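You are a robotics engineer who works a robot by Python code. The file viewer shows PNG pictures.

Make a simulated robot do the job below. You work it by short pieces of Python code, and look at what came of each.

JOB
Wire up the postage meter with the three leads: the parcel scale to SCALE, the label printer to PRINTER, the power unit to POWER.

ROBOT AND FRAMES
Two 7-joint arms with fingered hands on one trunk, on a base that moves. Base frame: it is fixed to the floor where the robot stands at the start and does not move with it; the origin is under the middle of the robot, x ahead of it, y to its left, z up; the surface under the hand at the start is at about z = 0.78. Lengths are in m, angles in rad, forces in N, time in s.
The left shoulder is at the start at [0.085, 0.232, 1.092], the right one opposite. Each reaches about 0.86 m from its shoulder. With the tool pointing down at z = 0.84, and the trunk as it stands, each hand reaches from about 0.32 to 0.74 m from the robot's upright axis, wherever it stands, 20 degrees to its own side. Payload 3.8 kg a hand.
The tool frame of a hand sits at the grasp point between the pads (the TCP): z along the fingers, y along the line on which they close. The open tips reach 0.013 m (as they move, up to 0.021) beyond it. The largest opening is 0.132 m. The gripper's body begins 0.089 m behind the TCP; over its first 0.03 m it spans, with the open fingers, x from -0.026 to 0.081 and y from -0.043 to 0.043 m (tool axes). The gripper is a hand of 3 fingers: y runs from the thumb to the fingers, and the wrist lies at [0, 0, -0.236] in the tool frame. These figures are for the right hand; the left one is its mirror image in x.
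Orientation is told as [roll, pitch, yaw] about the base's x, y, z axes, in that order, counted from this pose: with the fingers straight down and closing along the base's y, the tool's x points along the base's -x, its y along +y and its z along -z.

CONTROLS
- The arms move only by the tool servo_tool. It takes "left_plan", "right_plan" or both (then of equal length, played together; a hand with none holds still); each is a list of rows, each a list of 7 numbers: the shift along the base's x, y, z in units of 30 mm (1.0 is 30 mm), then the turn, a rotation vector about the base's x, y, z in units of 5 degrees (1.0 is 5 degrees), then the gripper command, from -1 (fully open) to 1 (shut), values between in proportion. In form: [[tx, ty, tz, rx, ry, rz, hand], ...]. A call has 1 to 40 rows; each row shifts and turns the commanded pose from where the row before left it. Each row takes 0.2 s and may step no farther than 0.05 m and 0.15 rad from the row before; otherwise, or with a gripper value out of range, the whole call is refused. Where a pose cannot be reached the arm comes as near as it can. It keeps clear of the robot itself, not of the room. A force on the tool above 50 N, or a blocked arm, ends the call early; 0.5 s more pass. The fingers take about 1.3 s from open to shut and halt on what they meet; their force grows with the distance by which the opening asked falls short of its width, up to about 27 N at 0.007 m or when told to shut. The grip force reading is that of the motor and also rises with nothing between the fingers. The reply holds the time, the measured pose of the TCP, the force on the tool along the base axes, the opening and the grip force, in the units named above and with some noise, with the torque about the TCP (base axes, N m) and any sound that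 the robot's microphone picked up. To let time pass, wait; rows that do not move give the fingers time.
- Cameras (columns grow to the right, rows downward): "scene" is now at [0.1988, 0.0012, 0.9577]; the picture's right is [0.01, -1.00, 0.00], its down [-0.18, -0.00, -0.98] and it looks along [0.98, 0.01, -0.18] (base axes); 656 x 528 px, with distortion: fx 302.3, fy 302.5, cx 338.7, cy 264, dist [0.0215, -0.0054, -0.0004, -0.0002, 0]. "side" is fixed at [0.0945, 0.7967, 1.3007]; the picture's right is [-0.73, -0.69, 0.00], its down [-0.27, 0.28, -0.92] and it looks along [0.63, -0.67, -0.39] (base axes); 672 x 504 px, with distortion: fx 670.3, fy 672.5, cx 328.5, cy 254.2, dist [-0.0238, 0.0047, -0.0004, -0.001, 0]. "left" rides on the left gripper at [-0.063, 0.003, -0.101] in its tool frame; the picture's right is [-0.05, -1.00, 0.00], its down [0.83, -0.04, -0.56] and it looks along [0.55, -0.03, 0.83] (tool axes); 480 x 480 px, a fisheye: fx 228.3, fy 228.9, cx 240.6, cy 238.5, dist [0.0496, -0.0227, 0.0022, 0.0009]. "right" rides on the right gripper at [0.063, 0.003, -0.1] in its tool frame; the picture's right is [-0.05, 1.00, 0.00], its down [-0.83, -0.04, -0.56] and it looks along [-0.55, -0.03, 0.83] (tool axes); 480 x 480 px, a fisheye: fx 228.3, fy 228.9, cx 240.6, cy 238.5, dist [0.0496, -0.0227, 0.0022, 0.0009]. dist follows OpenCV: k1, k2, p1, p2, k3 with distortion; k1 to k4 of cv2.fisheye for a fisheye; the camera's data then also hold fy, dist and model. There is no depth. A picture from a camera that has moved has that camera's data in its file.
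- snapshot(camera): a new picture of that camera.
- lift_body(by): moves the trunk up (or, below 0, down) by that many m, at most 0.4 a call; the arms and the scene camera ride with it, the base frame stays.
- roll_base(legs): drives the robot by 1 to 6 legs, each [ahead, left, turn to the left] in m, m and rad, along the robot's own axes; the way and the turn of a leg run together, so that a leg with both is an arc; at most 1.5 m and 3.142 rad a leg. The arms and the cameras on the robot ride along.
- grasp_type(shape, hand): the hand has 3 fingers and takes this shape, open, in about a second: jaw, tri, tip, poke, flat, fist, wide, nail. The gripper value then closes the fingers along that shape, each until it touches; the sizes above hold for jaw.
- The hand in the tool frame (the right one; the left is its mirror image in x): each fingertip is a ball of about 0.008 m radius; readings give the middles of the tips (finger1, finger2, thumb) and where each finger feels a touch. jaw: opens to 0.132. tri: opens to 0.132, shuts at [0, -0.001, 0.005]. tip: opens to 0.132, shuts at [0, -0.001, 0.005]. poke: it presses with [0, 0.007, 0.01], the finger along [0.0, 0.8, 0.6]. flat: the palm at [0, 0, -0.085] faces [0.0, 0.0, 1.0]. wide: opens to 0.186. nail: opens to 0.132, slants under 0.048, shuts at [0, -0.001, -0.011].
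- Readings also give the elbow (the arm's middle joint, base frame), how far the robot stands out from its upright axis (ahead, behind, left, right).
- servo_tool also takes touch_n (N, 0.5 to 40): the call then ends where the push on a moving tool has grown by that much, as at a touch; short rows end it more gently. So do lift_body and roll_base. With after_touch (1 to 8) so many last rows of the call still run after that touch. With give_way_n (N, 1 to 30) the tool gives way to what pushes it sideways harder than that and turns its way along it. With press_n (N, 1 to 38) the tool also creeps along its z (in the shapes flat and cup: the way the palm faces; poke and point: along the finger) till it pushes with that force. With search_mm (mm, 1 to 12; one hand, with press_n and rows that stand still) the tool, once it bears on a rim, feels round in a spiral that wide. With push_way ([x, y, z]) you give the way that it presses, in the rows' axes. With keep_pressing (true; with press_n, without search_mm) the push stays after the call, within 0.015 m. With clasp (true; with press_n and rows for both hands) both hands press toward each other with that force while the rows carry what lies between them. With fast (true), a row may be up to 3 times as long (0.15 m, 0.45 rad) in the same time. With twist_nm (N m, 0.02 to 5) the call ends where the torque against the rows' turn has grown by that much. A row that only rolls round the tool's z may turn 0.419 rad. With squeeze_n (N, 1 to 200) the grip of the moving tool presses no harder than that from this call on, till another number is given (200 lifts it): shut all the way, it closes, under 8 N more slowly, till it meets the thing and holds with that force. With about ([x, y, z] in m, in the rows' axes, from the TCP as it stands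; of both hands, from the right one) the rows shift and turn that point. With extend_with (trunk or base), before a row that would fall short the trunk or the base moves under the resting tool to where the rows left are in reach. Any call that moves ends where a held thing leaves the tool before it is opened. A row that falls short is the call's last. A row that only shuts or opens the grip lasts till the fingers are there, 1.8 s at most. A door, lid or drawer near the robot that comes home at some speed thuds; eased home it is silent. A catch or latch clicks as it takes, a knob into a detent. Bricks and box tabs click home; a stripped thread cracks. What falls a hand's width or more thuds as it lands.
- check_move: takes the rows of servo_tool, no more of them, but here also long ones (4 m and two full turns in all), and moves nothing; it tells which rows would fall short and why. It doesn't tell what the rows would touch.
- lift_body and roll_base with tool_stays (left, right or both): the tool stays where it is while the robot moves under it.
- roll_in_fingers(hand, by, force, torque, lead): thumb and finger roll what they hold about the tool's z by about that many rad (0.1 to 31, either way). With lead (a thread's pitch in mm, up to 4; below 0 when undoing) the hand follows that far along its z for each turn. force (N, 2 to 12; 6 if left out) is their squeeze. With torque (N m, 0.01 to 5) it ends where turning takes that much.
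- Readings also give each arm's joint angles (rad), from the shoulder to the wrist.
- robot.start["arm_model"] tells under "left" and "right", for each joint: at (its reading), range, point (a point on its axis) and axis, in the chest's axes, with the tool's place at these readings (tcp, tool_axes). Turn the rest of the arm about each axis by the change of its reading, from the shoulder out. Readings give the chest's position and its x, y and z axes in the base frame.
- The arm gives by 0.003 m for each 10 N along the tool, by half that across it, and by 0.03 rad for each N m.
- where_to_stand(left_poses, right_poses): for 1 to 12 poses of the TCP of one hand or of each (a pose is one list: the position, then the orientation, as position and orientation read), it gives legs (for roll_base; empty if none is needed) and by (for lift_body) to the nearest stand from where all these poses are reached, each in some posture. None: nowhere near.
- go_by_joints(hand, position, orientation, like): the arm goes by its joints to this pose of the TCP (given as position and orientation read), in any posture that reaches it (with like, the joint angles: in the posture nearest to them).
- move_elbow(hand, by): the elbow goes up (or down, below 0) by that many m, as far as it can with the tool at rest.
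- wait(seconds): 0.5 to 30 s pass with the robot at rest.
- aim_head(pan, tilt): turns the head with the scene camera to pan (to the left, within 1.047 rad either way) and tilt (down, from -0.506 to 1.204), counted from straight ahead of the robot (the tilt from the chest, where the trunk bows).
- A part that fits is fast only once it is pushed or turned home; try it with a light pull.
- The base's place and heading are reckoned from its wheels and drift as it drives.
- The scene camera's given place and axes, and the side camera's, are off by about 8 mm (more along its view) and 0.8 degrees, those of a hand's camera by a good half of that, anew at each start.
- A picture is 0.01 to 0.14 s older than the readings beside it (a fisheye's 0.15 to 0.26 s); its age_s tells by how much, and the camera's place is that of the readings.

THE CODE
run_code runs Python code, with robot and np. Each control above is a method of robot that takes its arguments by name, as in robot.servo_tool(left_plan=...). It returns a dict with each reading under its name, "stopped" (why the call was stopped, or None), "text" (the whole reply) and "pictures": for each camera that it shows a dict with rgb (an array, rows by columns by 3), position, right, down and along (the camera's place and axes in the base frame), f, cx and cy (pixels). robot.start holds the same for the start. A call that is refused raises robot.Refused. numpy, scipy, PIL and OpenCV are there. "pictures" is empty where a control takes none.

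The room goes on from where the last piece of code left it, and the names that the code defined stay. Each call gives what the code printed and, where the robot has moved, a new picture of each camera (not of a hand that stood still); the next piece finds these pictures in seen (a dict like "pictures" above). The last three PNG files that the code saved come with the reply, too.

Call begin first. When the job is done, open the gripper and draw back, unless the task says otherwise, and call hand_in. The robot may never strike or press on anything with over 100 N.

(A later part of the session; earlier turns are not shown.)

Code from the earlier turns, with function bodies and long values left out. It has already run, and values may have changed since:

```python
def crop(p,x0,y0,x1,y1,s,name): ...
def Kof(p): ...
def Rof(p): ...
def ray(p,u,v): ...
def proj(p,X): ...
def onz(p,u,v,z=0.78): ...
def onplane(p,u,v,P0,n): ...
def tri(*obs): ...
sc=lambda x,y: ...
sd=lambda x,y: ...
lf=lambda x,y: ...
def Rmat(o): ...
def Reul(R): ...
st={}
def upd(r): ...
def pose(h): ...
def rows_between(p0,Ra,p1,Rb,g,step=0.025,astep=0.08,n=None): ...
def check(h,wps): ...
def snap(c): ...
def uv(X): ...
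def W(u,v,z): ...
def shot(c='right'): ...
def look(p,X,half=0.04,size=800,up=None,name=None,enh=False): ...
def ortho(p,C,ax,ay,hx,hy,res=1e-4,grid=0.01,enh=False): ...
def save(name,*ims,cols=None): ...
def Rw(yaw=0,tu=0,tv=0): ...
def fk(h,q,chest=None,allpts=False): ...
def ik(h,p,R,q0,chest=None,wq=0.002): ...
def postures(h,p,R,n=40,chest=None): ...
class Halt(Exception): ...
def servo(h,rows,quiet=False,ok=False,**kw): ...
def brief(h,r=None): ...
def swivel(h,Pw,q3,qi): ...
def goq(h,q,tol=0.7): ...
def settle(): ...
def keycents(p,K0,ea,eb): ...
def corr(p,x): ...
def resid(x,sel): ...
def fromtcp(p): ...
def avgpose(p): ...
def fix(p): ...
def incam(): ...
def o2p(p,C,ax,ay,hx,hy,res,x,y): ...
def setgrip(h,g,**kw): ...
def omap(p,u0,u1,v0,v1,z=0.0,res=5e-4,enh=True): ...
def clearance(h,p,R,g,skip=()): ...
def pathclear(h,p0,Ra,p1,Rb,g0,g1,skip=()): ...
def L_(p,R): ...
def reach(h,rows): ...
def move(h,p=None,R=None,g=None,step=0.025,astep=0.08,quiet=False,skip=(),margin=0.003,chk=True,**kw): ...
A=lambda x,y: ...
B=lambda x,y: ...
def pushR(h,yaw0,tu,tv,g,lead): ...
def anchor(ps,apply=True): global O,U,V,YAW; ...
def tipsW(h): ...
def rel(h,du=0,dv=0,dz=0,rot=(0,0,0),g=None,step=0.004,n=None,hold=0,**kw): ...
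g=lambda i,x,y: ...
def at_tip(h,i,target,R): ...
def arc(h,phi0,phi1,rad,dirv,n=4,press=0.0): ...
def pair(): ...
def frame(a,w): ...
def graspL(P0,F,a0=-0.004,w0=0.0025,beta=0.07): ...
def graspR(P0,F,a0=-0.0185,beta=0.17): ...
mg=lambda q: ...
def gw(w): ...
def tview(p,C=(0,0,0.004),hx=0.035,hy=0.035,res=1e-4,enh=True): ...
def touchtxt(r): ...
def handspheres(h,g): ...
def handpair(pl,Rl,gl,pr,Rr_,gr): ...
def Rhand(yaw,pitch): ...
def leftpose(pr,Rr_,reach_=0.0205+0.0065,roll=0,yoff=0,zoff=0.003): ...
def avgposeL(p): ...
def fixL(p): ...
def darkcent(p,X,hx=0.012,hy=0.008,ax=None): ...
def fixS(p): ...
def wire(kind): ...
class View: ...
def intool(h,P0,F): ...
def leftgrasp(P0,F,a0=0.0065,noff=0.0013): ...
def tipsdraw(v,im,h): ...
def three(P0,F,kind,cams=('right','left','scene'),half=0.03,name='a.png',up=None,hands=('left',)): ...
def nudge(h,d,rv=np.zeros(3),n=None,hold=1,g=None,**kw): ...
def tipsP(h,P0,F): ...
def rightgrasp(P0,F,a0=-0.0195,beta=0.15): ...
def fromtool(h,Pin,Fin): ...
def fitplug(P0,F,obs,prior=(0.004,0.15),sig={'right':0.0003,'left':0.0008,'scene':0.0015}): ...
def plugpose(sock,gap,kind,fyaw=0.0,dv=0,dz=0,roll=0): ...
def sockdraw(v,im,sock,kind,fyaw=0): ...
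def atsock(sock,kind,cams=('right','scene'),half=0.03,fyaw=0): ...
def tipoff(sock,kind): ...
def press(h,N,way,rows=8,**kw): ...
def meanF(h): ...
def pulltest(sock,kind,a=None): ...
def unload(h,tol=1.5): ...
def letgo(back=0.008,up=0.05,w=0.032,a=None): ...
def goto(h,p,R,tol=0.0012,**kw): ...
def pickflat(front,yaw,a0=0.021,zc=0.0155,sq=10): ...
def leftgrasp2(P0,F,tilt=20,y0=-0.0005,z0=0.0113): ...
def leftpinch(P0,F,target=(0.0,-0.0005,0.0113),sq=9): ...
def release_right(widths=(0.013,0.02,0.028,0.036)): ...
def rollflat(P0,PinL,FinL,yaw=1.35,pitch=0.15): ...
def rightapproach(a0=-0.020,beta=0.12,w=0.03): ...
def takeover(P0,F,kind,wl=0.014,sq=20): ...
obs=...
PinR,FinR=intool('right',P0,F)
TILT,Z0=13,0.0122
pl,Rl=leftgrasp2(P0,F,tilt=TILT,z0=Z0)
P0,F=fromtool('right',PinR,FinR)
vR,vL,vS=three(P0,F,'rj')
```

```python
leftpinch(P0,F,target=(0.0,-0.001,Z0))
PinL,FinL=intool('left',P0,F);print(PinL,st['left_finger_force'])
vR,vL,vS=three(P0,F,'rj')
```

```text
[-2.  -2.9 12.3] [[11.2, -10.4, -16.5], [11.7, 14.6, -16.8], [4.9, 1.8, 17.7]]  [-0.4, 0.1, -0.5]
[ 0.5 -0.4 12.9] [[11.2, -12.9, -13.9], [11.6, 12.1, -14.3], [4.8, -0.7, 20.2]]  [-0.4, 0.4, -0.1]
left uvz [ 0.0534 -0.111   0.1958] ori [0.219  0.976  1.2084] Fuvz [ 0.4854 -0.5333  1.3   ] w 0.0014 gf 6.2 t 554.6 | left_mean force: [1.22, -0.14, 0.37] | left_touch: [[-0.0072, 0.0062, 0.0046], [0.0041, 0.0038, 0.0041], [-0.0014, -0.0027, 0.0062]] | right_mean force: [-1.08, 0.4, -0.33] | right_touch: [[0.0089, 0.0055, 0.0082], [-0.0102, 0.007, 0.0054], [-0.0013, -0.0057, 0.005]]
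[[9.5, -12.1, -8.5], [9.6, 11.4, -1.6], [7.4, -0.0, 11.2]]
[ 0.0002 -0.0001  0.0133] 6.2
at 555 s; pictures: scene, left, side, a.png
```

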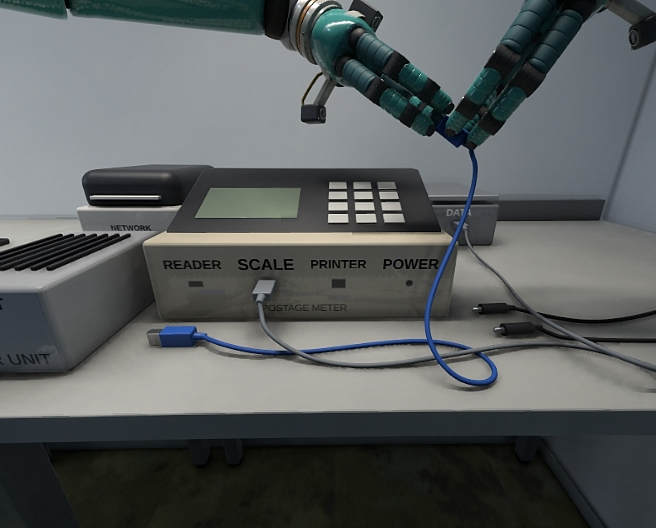

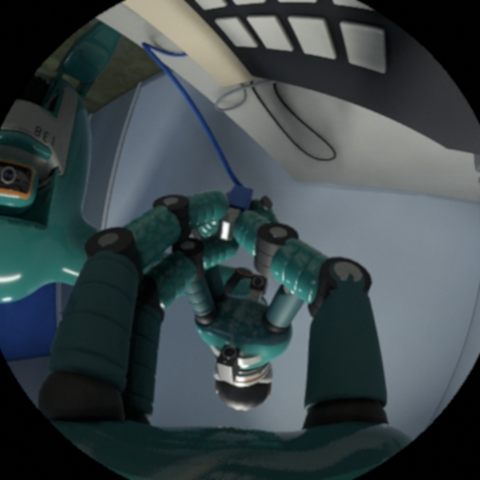

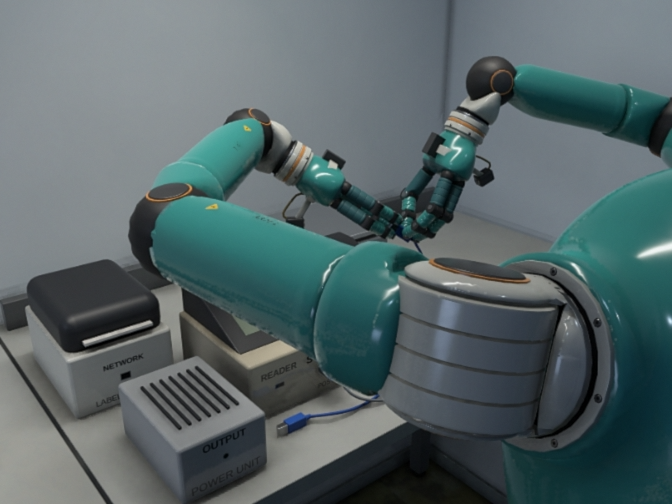

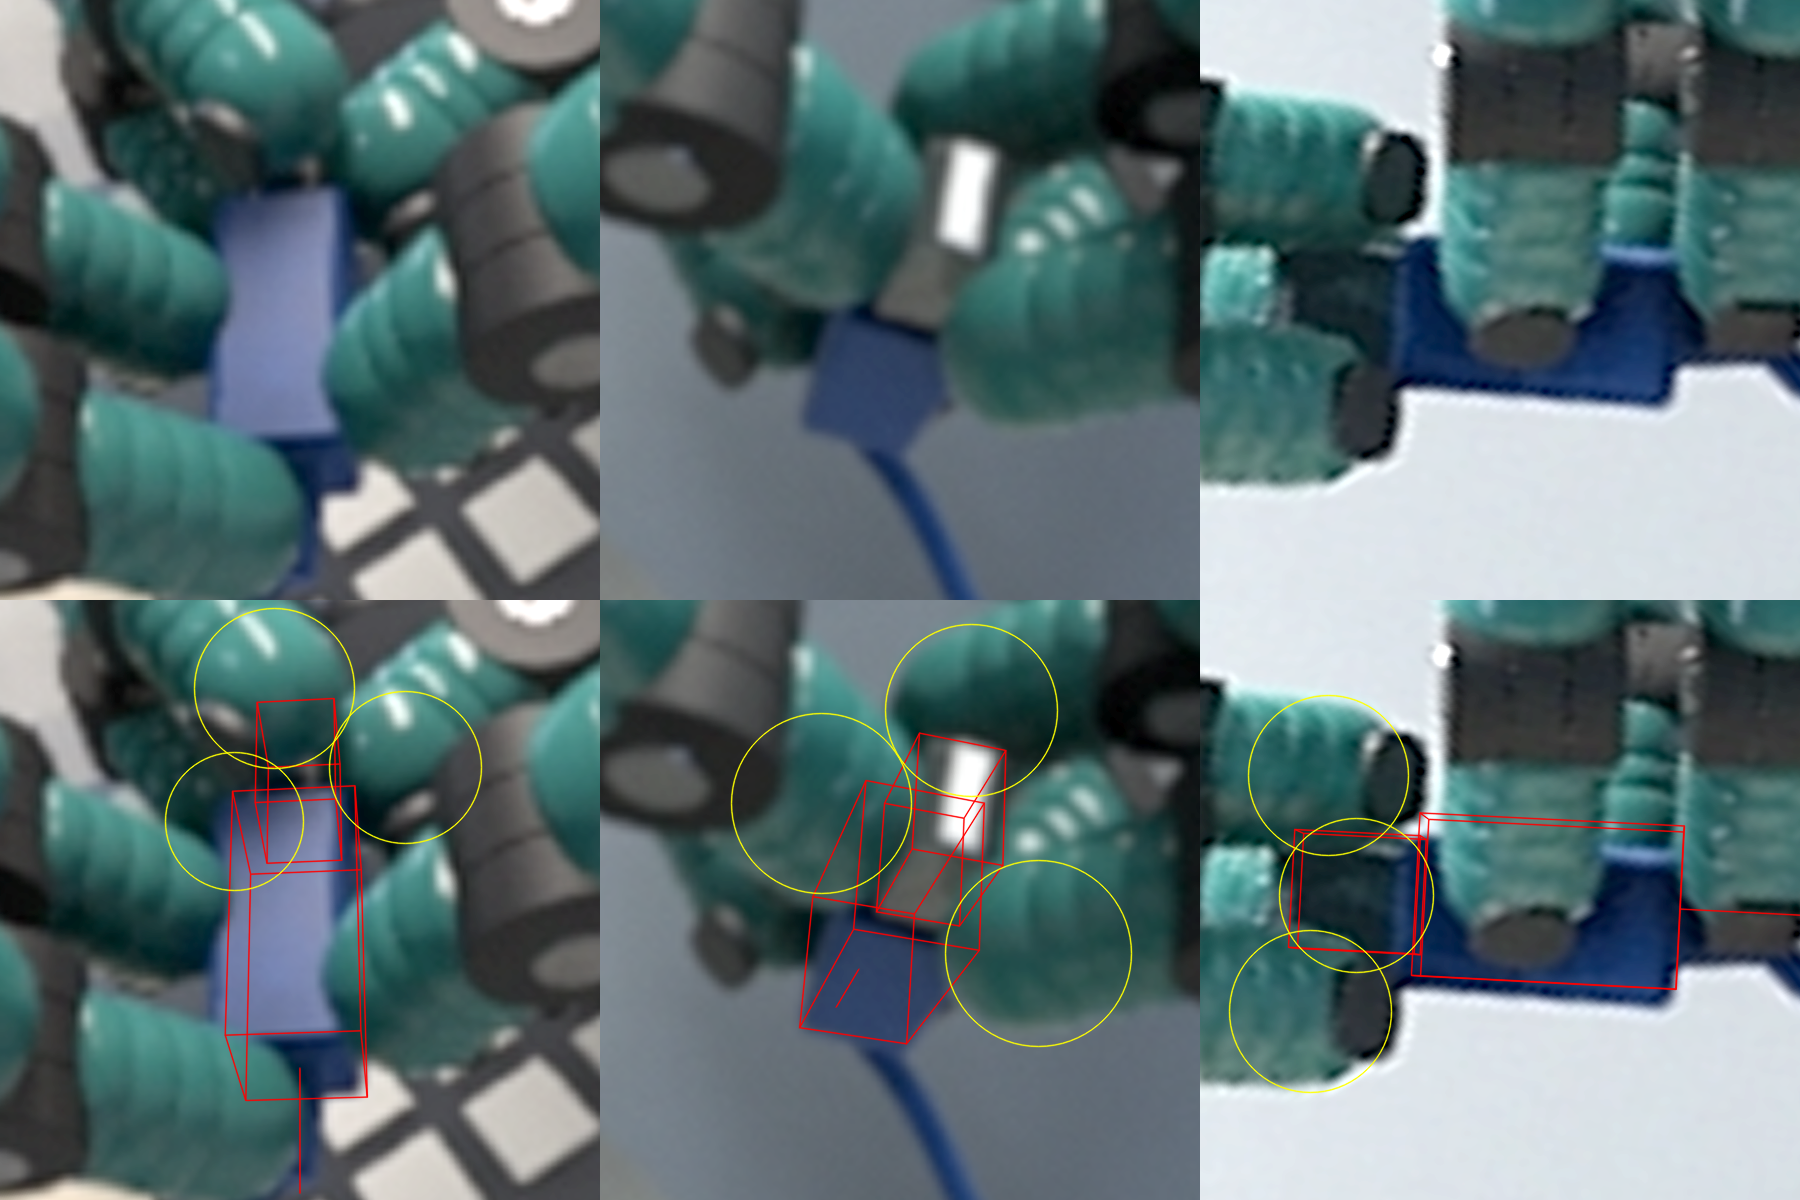

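```python
r=servo('left',[[0,0,0,0,0,0,gw(0.014)]]*4,quiet=True)
PinR=PinR+FinR@np.array([0.0005,-0.0014,0])
P0,F=fromtool('right',PinR,FinR)
r=nudge('left',F@np.array([-0.0005,-0.0014,0]),hold=3,quiet=True)
acc=[]
for i in range(3):
    r=nudge('left',[0,0,0],hold=1,quiet=True);P0,F=fromtool('right',PinR,FinR);acc.append(intool('left',P0,F)[0])
print(np.array(acc)*1000)
r=setgrip('left',1.0,squeeze_n=7);r=nudge('left',[0,0,0],hold=3);print(tipsP('left',P0,F))
vR,vL,vS=three(P0,F,'rj')
```

```text
[[ 2.5525 -0.7379 11.9912]
 [ 2.5525 -0.714  11.9926]
 [ 2.5525 -0.7379 11.9912]]
left uvz [ 0.0528 -0.1092  0.1932] ori [0.217  0.974  1.2054] Fuvz [ 2.0673 -0.2935  0.8   ] w 0.0048 gf 5.0 t 560.8 | left_mean force: [1.49, -0.32, 0.87] | left_touch: [[-0.0066, 0.0049, 0.0094], [0.007, 0.0055, 0.0041], [-0.0005, -0.0061, 0.0094]] | right_mean force: [-1.77, 0.22, -0.84] | right_touch: [[0.0093, 0.0034, 0.0109], [-0.0115, 0.0066, 0.0059], [-0.0008, -0.005, 0.0053]]
[[9.0, -14.4, -3.9], [9.6, 9.4, -9.4], [6.6, -2.7, 11.1]]
at 561 s; pictures: scene, left, side, a.png
```

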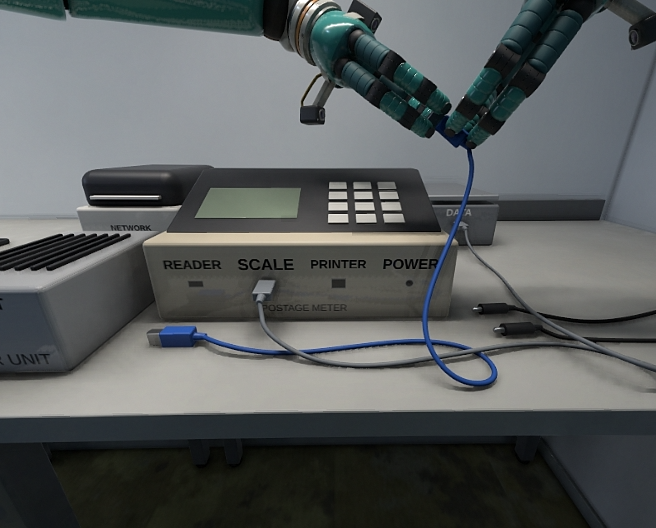

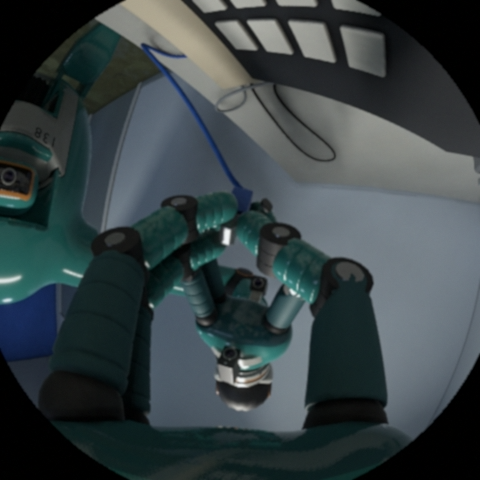

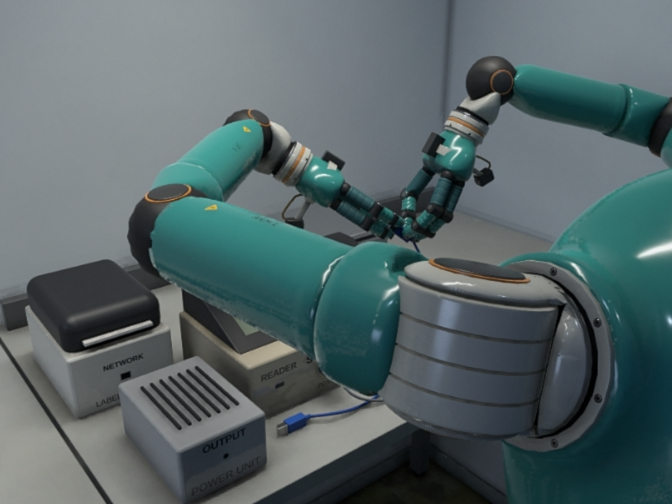

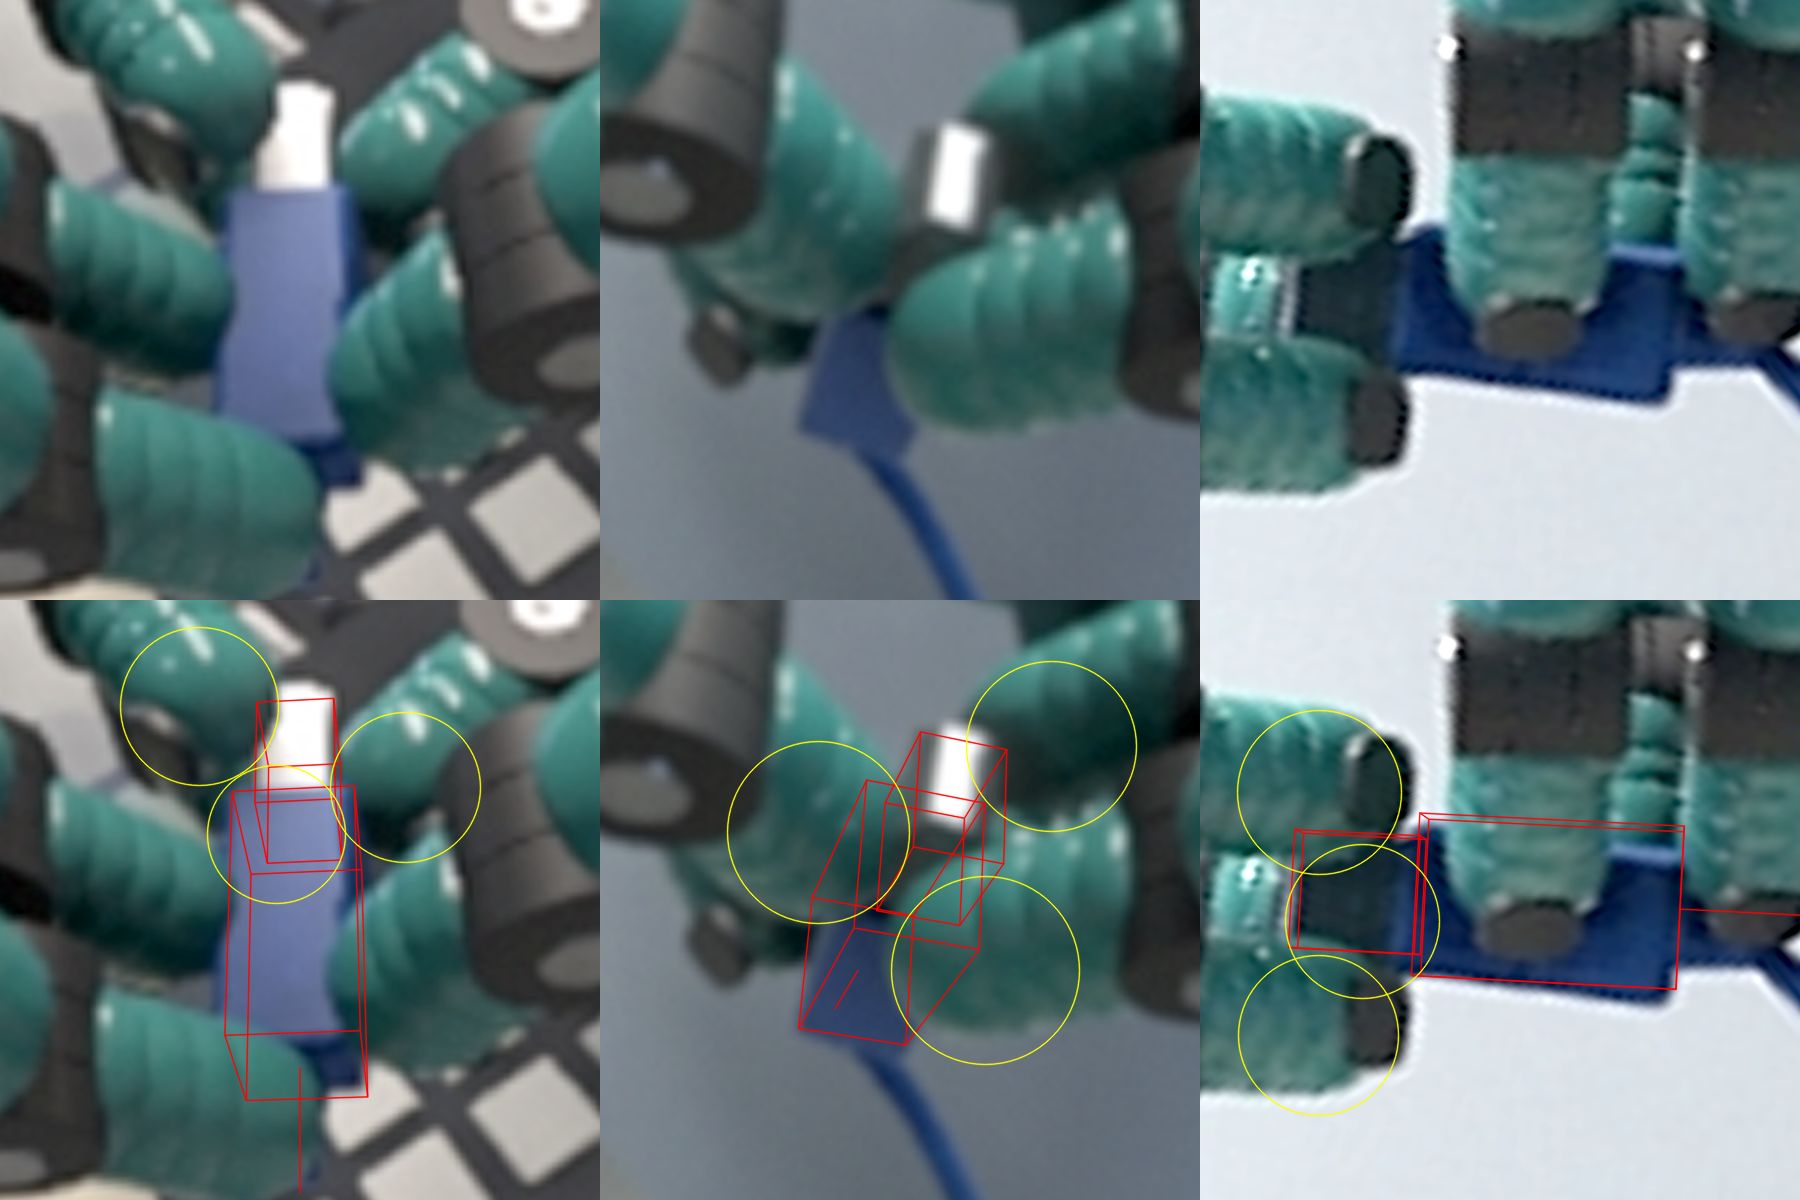

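```python
r=servo('left',[[0,0,0,0,0,0,gw(0.014)]]*4,quiet=True)
r=nudge('left',F@np.array([0.0005,0.0016,0]),hold=3,quiet=True)
P0,F=fromtool('right',PinR,FinR);print(intool('left',P0,F)[0]*1000)
vR,vL,vS=three(P0,F,'rj',name='b.png')
r=setgrip('left',1.0,squeeze_n=7);r=nudge('left',[0,0,0],hold=3);print(tipsP('left',P0,F))
vR,vL,vS=three(P0,F,'rj')
```

```text
[ 0.4782 -0.7567 11.9789]
left uvz [ 0.0523 -0.1099  0.195 ] ori [0.219  0.974  1.2084] Fuvz [1.492 0.833 0.   ] w 0.0034 gf 5.1 t 565.4 | left_mean force: [0.59, 0.16, 0.6] | left_touch: [[-0.0077, 0.0047, 0.0067], [0.0053, 0.006, 0.0035], [-0.0009, -0.0058, 0.0082]] | right_mean force: [-0.81, -0.24, -0.9] | right_touch: [[0.0093, 0.0042, 0.0112], [-0.011, 0.0065, 0.0048], [-0.0012, -0.0049, 0.0052]]
[[9.4, -13.0, -5.4], [9.7, 10.7, -6.6], [5.7, -0.4, 11.7]]
at 565 s; pictures: scene, side, b.png, a.png
```

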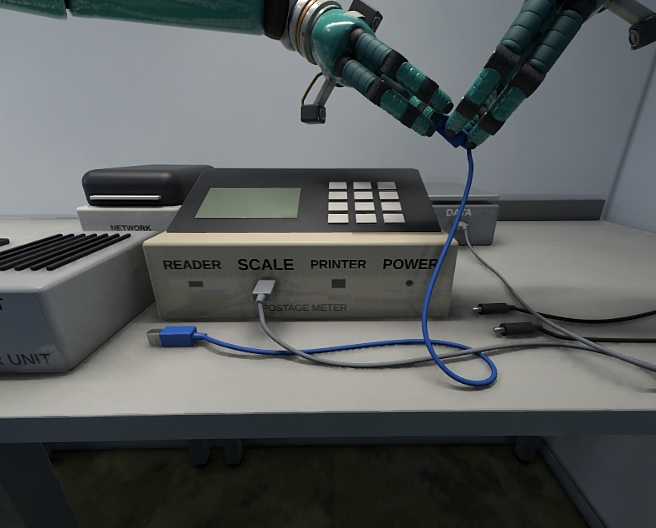

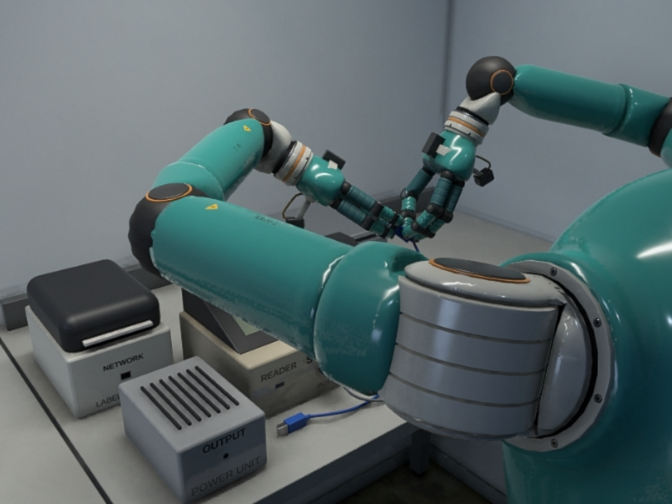

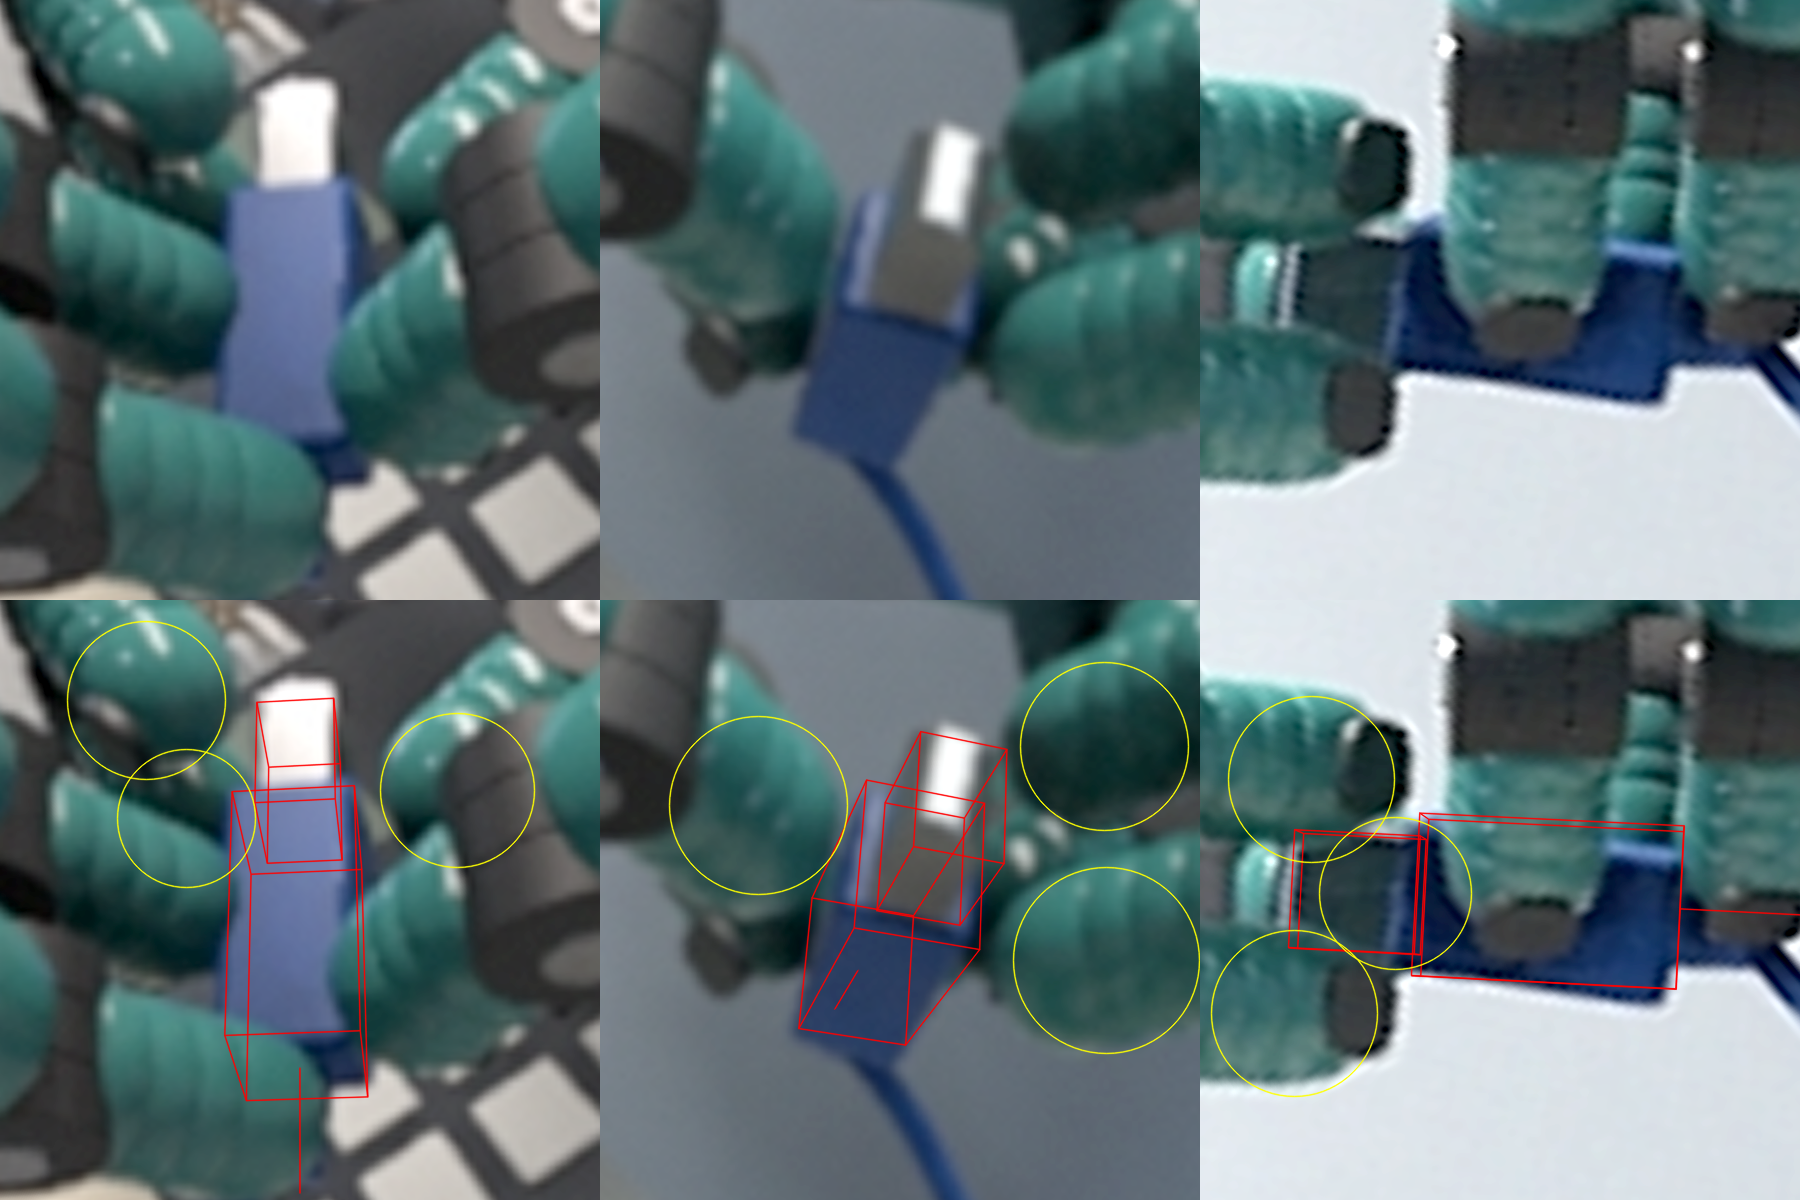

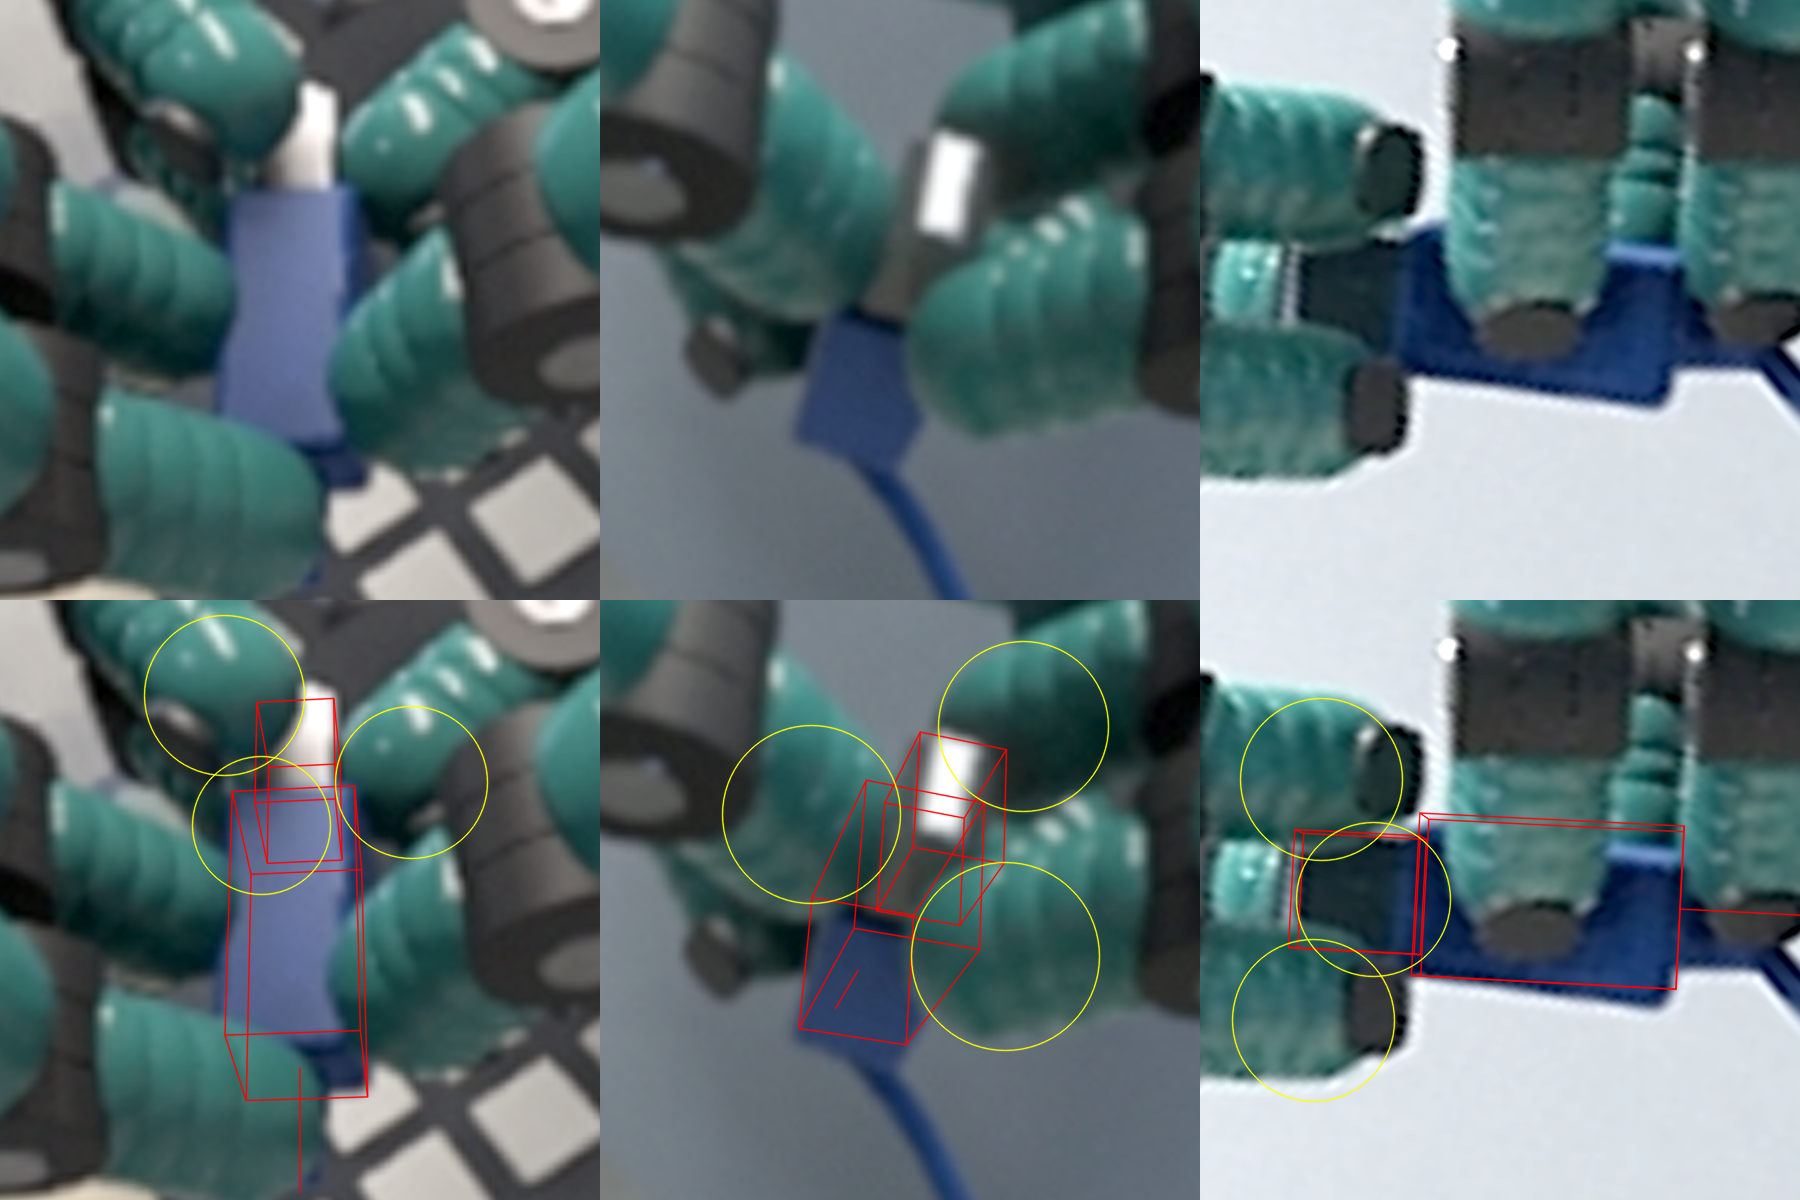

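```python
PinL,FinL=intool('left',P0,F)
release_right(widths=(0.016,0.022,0.03,0.038))
P0,F=fromtool('left',PinL,FinL);print(tipsP('left',P0,F))
vR,vL,vS=three(P0,F,'rj')
```

```text
0.016 ['left_touch: [[-0.0068, 0.005, 0.0076], [0.005, 0.0066, 0.0035], [-0.0005, -0.0039, 0.0062]]'] 4.9
0.022 ['left_touch: [[-0.0079, 0.0044, 0.0068], [0.0047, 0.0063, 0.0051], [-0.0014, -0.0042, 0.0068]]'] 5.0
0.03 ['left_touch: [[-0.008, 0.0055, 0.0064], [0.005, 0.0057, 0.0046], [-0.0015, -0.0042, 0.0058]]'] 4.5
0.038 ['left_touch: [[-0.007, 0.0048, 0.0068], [0.0047, 0.0063, 0.0035], [-0.0007, -0.0044, 0.0053]]'] 5.1
[[9.4, -13.0, -5.4], [8.8, 11.6, -5.2], [5.7, -0.4, 11.7]]
at 571 s; pictures: scene, right, side, a.png
```

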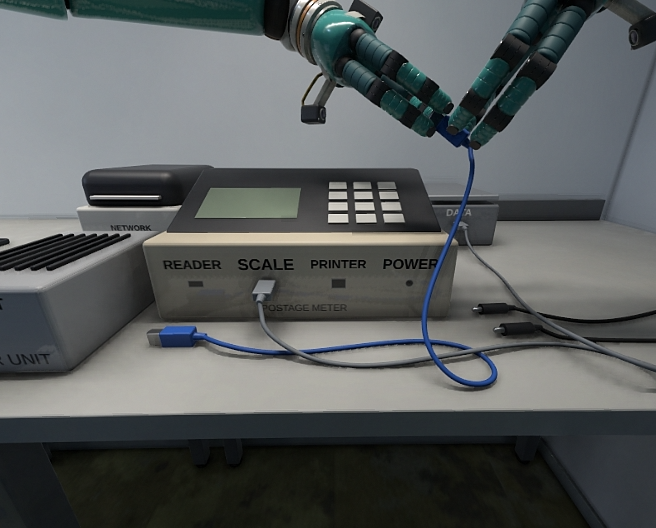

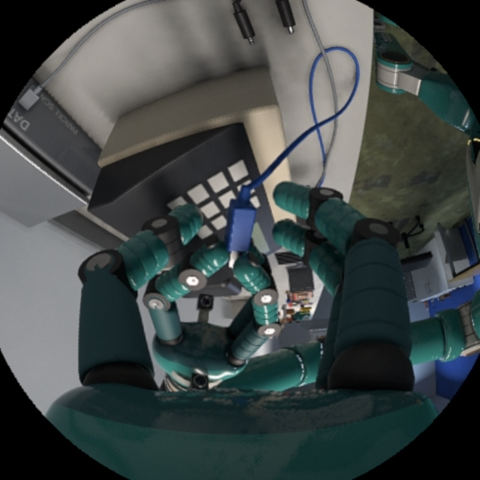

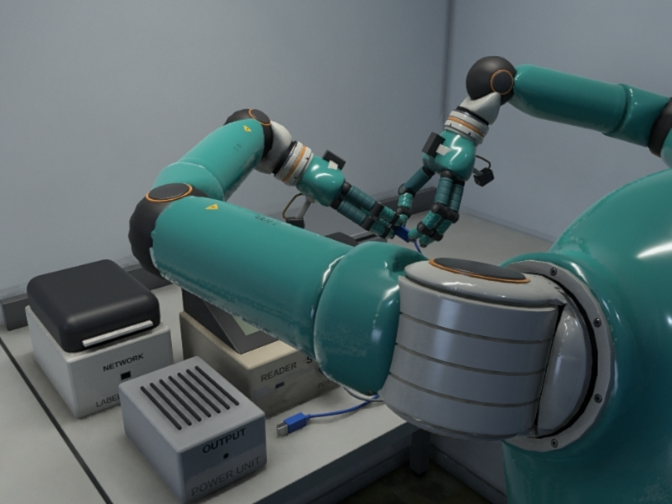

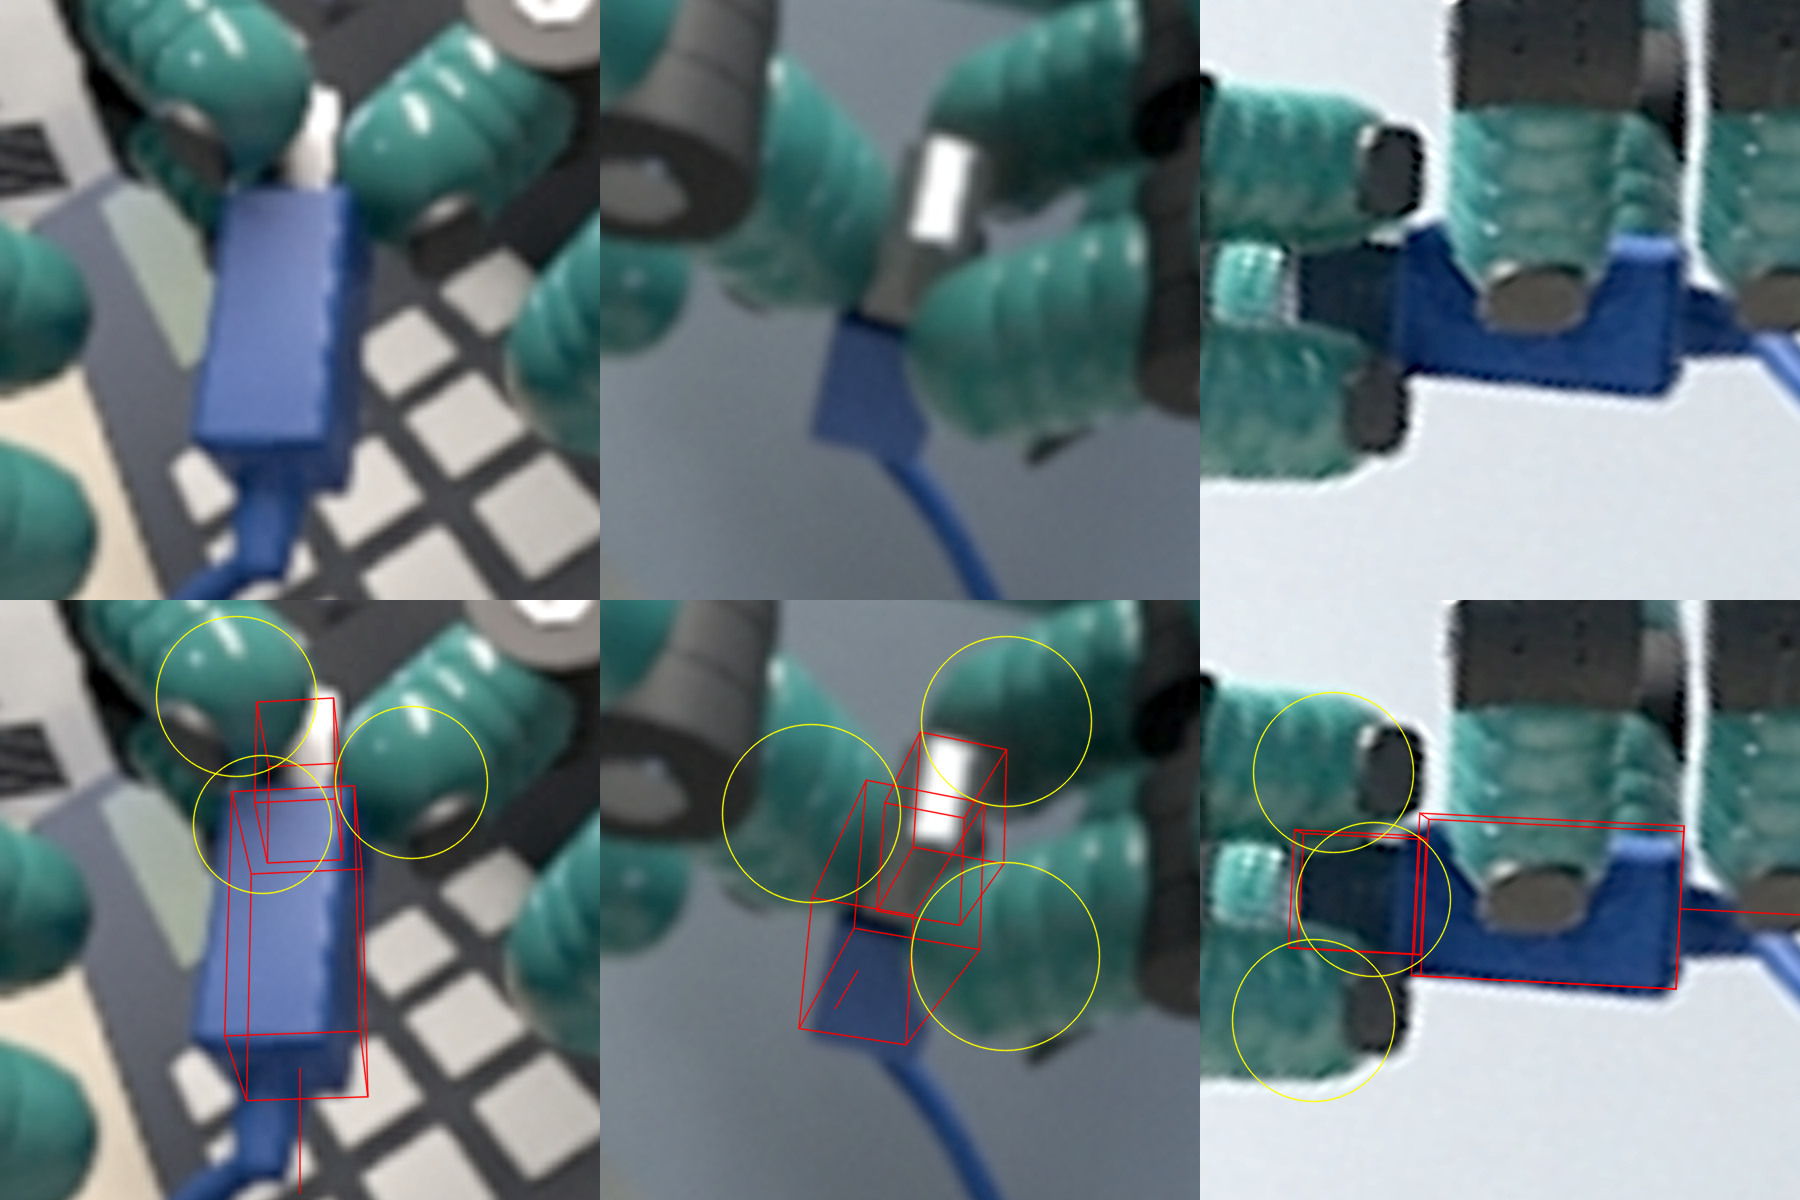

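```python
obs=[(vR,(0,8,-6),(224,188)),(vR,(0,8,6),(346,188)),(vR,(-26,8,-6),(192,442)),(vR,(-26,8,6),(326,446)),(vR,(-26,-8,6),(350,490)),(vR,(-38,0,0),(258,565)),
(vL,(0,-8,6),(238,316)),(vL,(-26,-8,6),(210,437)),(vL,(-26,-8,-6),(318,465)),
(vS,(0,-8,-6),(196,374)),(vS,(-26,-8,-6),(470,398)),(vS,(-26,8,-6),(482,240))]
P0,F=fitplug(P0,F,obs)
PinL,FinL=intool('left',P0,F);print(PinL,FinL.round(3))
P0,F=rollflat(P0,PinL,FinL)
vR,vL,vS=three(P0,F,'rj')
```

```text
fit shift [0.4 0.2 0.2] turn a,w,n [-5.8 -6.1  3.8] view offs [-0.1 -0.  -0.4  0.1  0.7 -0.7] res mm [ 0.2  0.  -0.  -0.1 -0.  -0.4 -0.4 -0.4  0.   0.6  0.3  2.9  0.2  0.1 -0.1  0.1 -0.  -0.4  0.7 -0.3 -0.7  0.5 -0.1 -0. ]
[ 0.0007 -0.0008  0.0122] [[ 0.073  0.993  0.097]
 [ 0.125  0.088 -0.988]
 [-0.989  0.085 -0.118]]
pair 0.04343679117327174
left uvz [ 0.0514 -0.1087  0.19  ] ori [-1.303   0.11   -0.2796] Fuvz [ 0.0479  1.0187 -0.3   ] w 0.0035 gf 4.6 t 577.9 | left_touch: [[-0.0069, 0.0054, 0.0084], [0.0053, 0.0053, 0.0038], [-0.0004, -0.004, 0.005]]
at 578 s; pictures: scene, right, left, side, a.png
```

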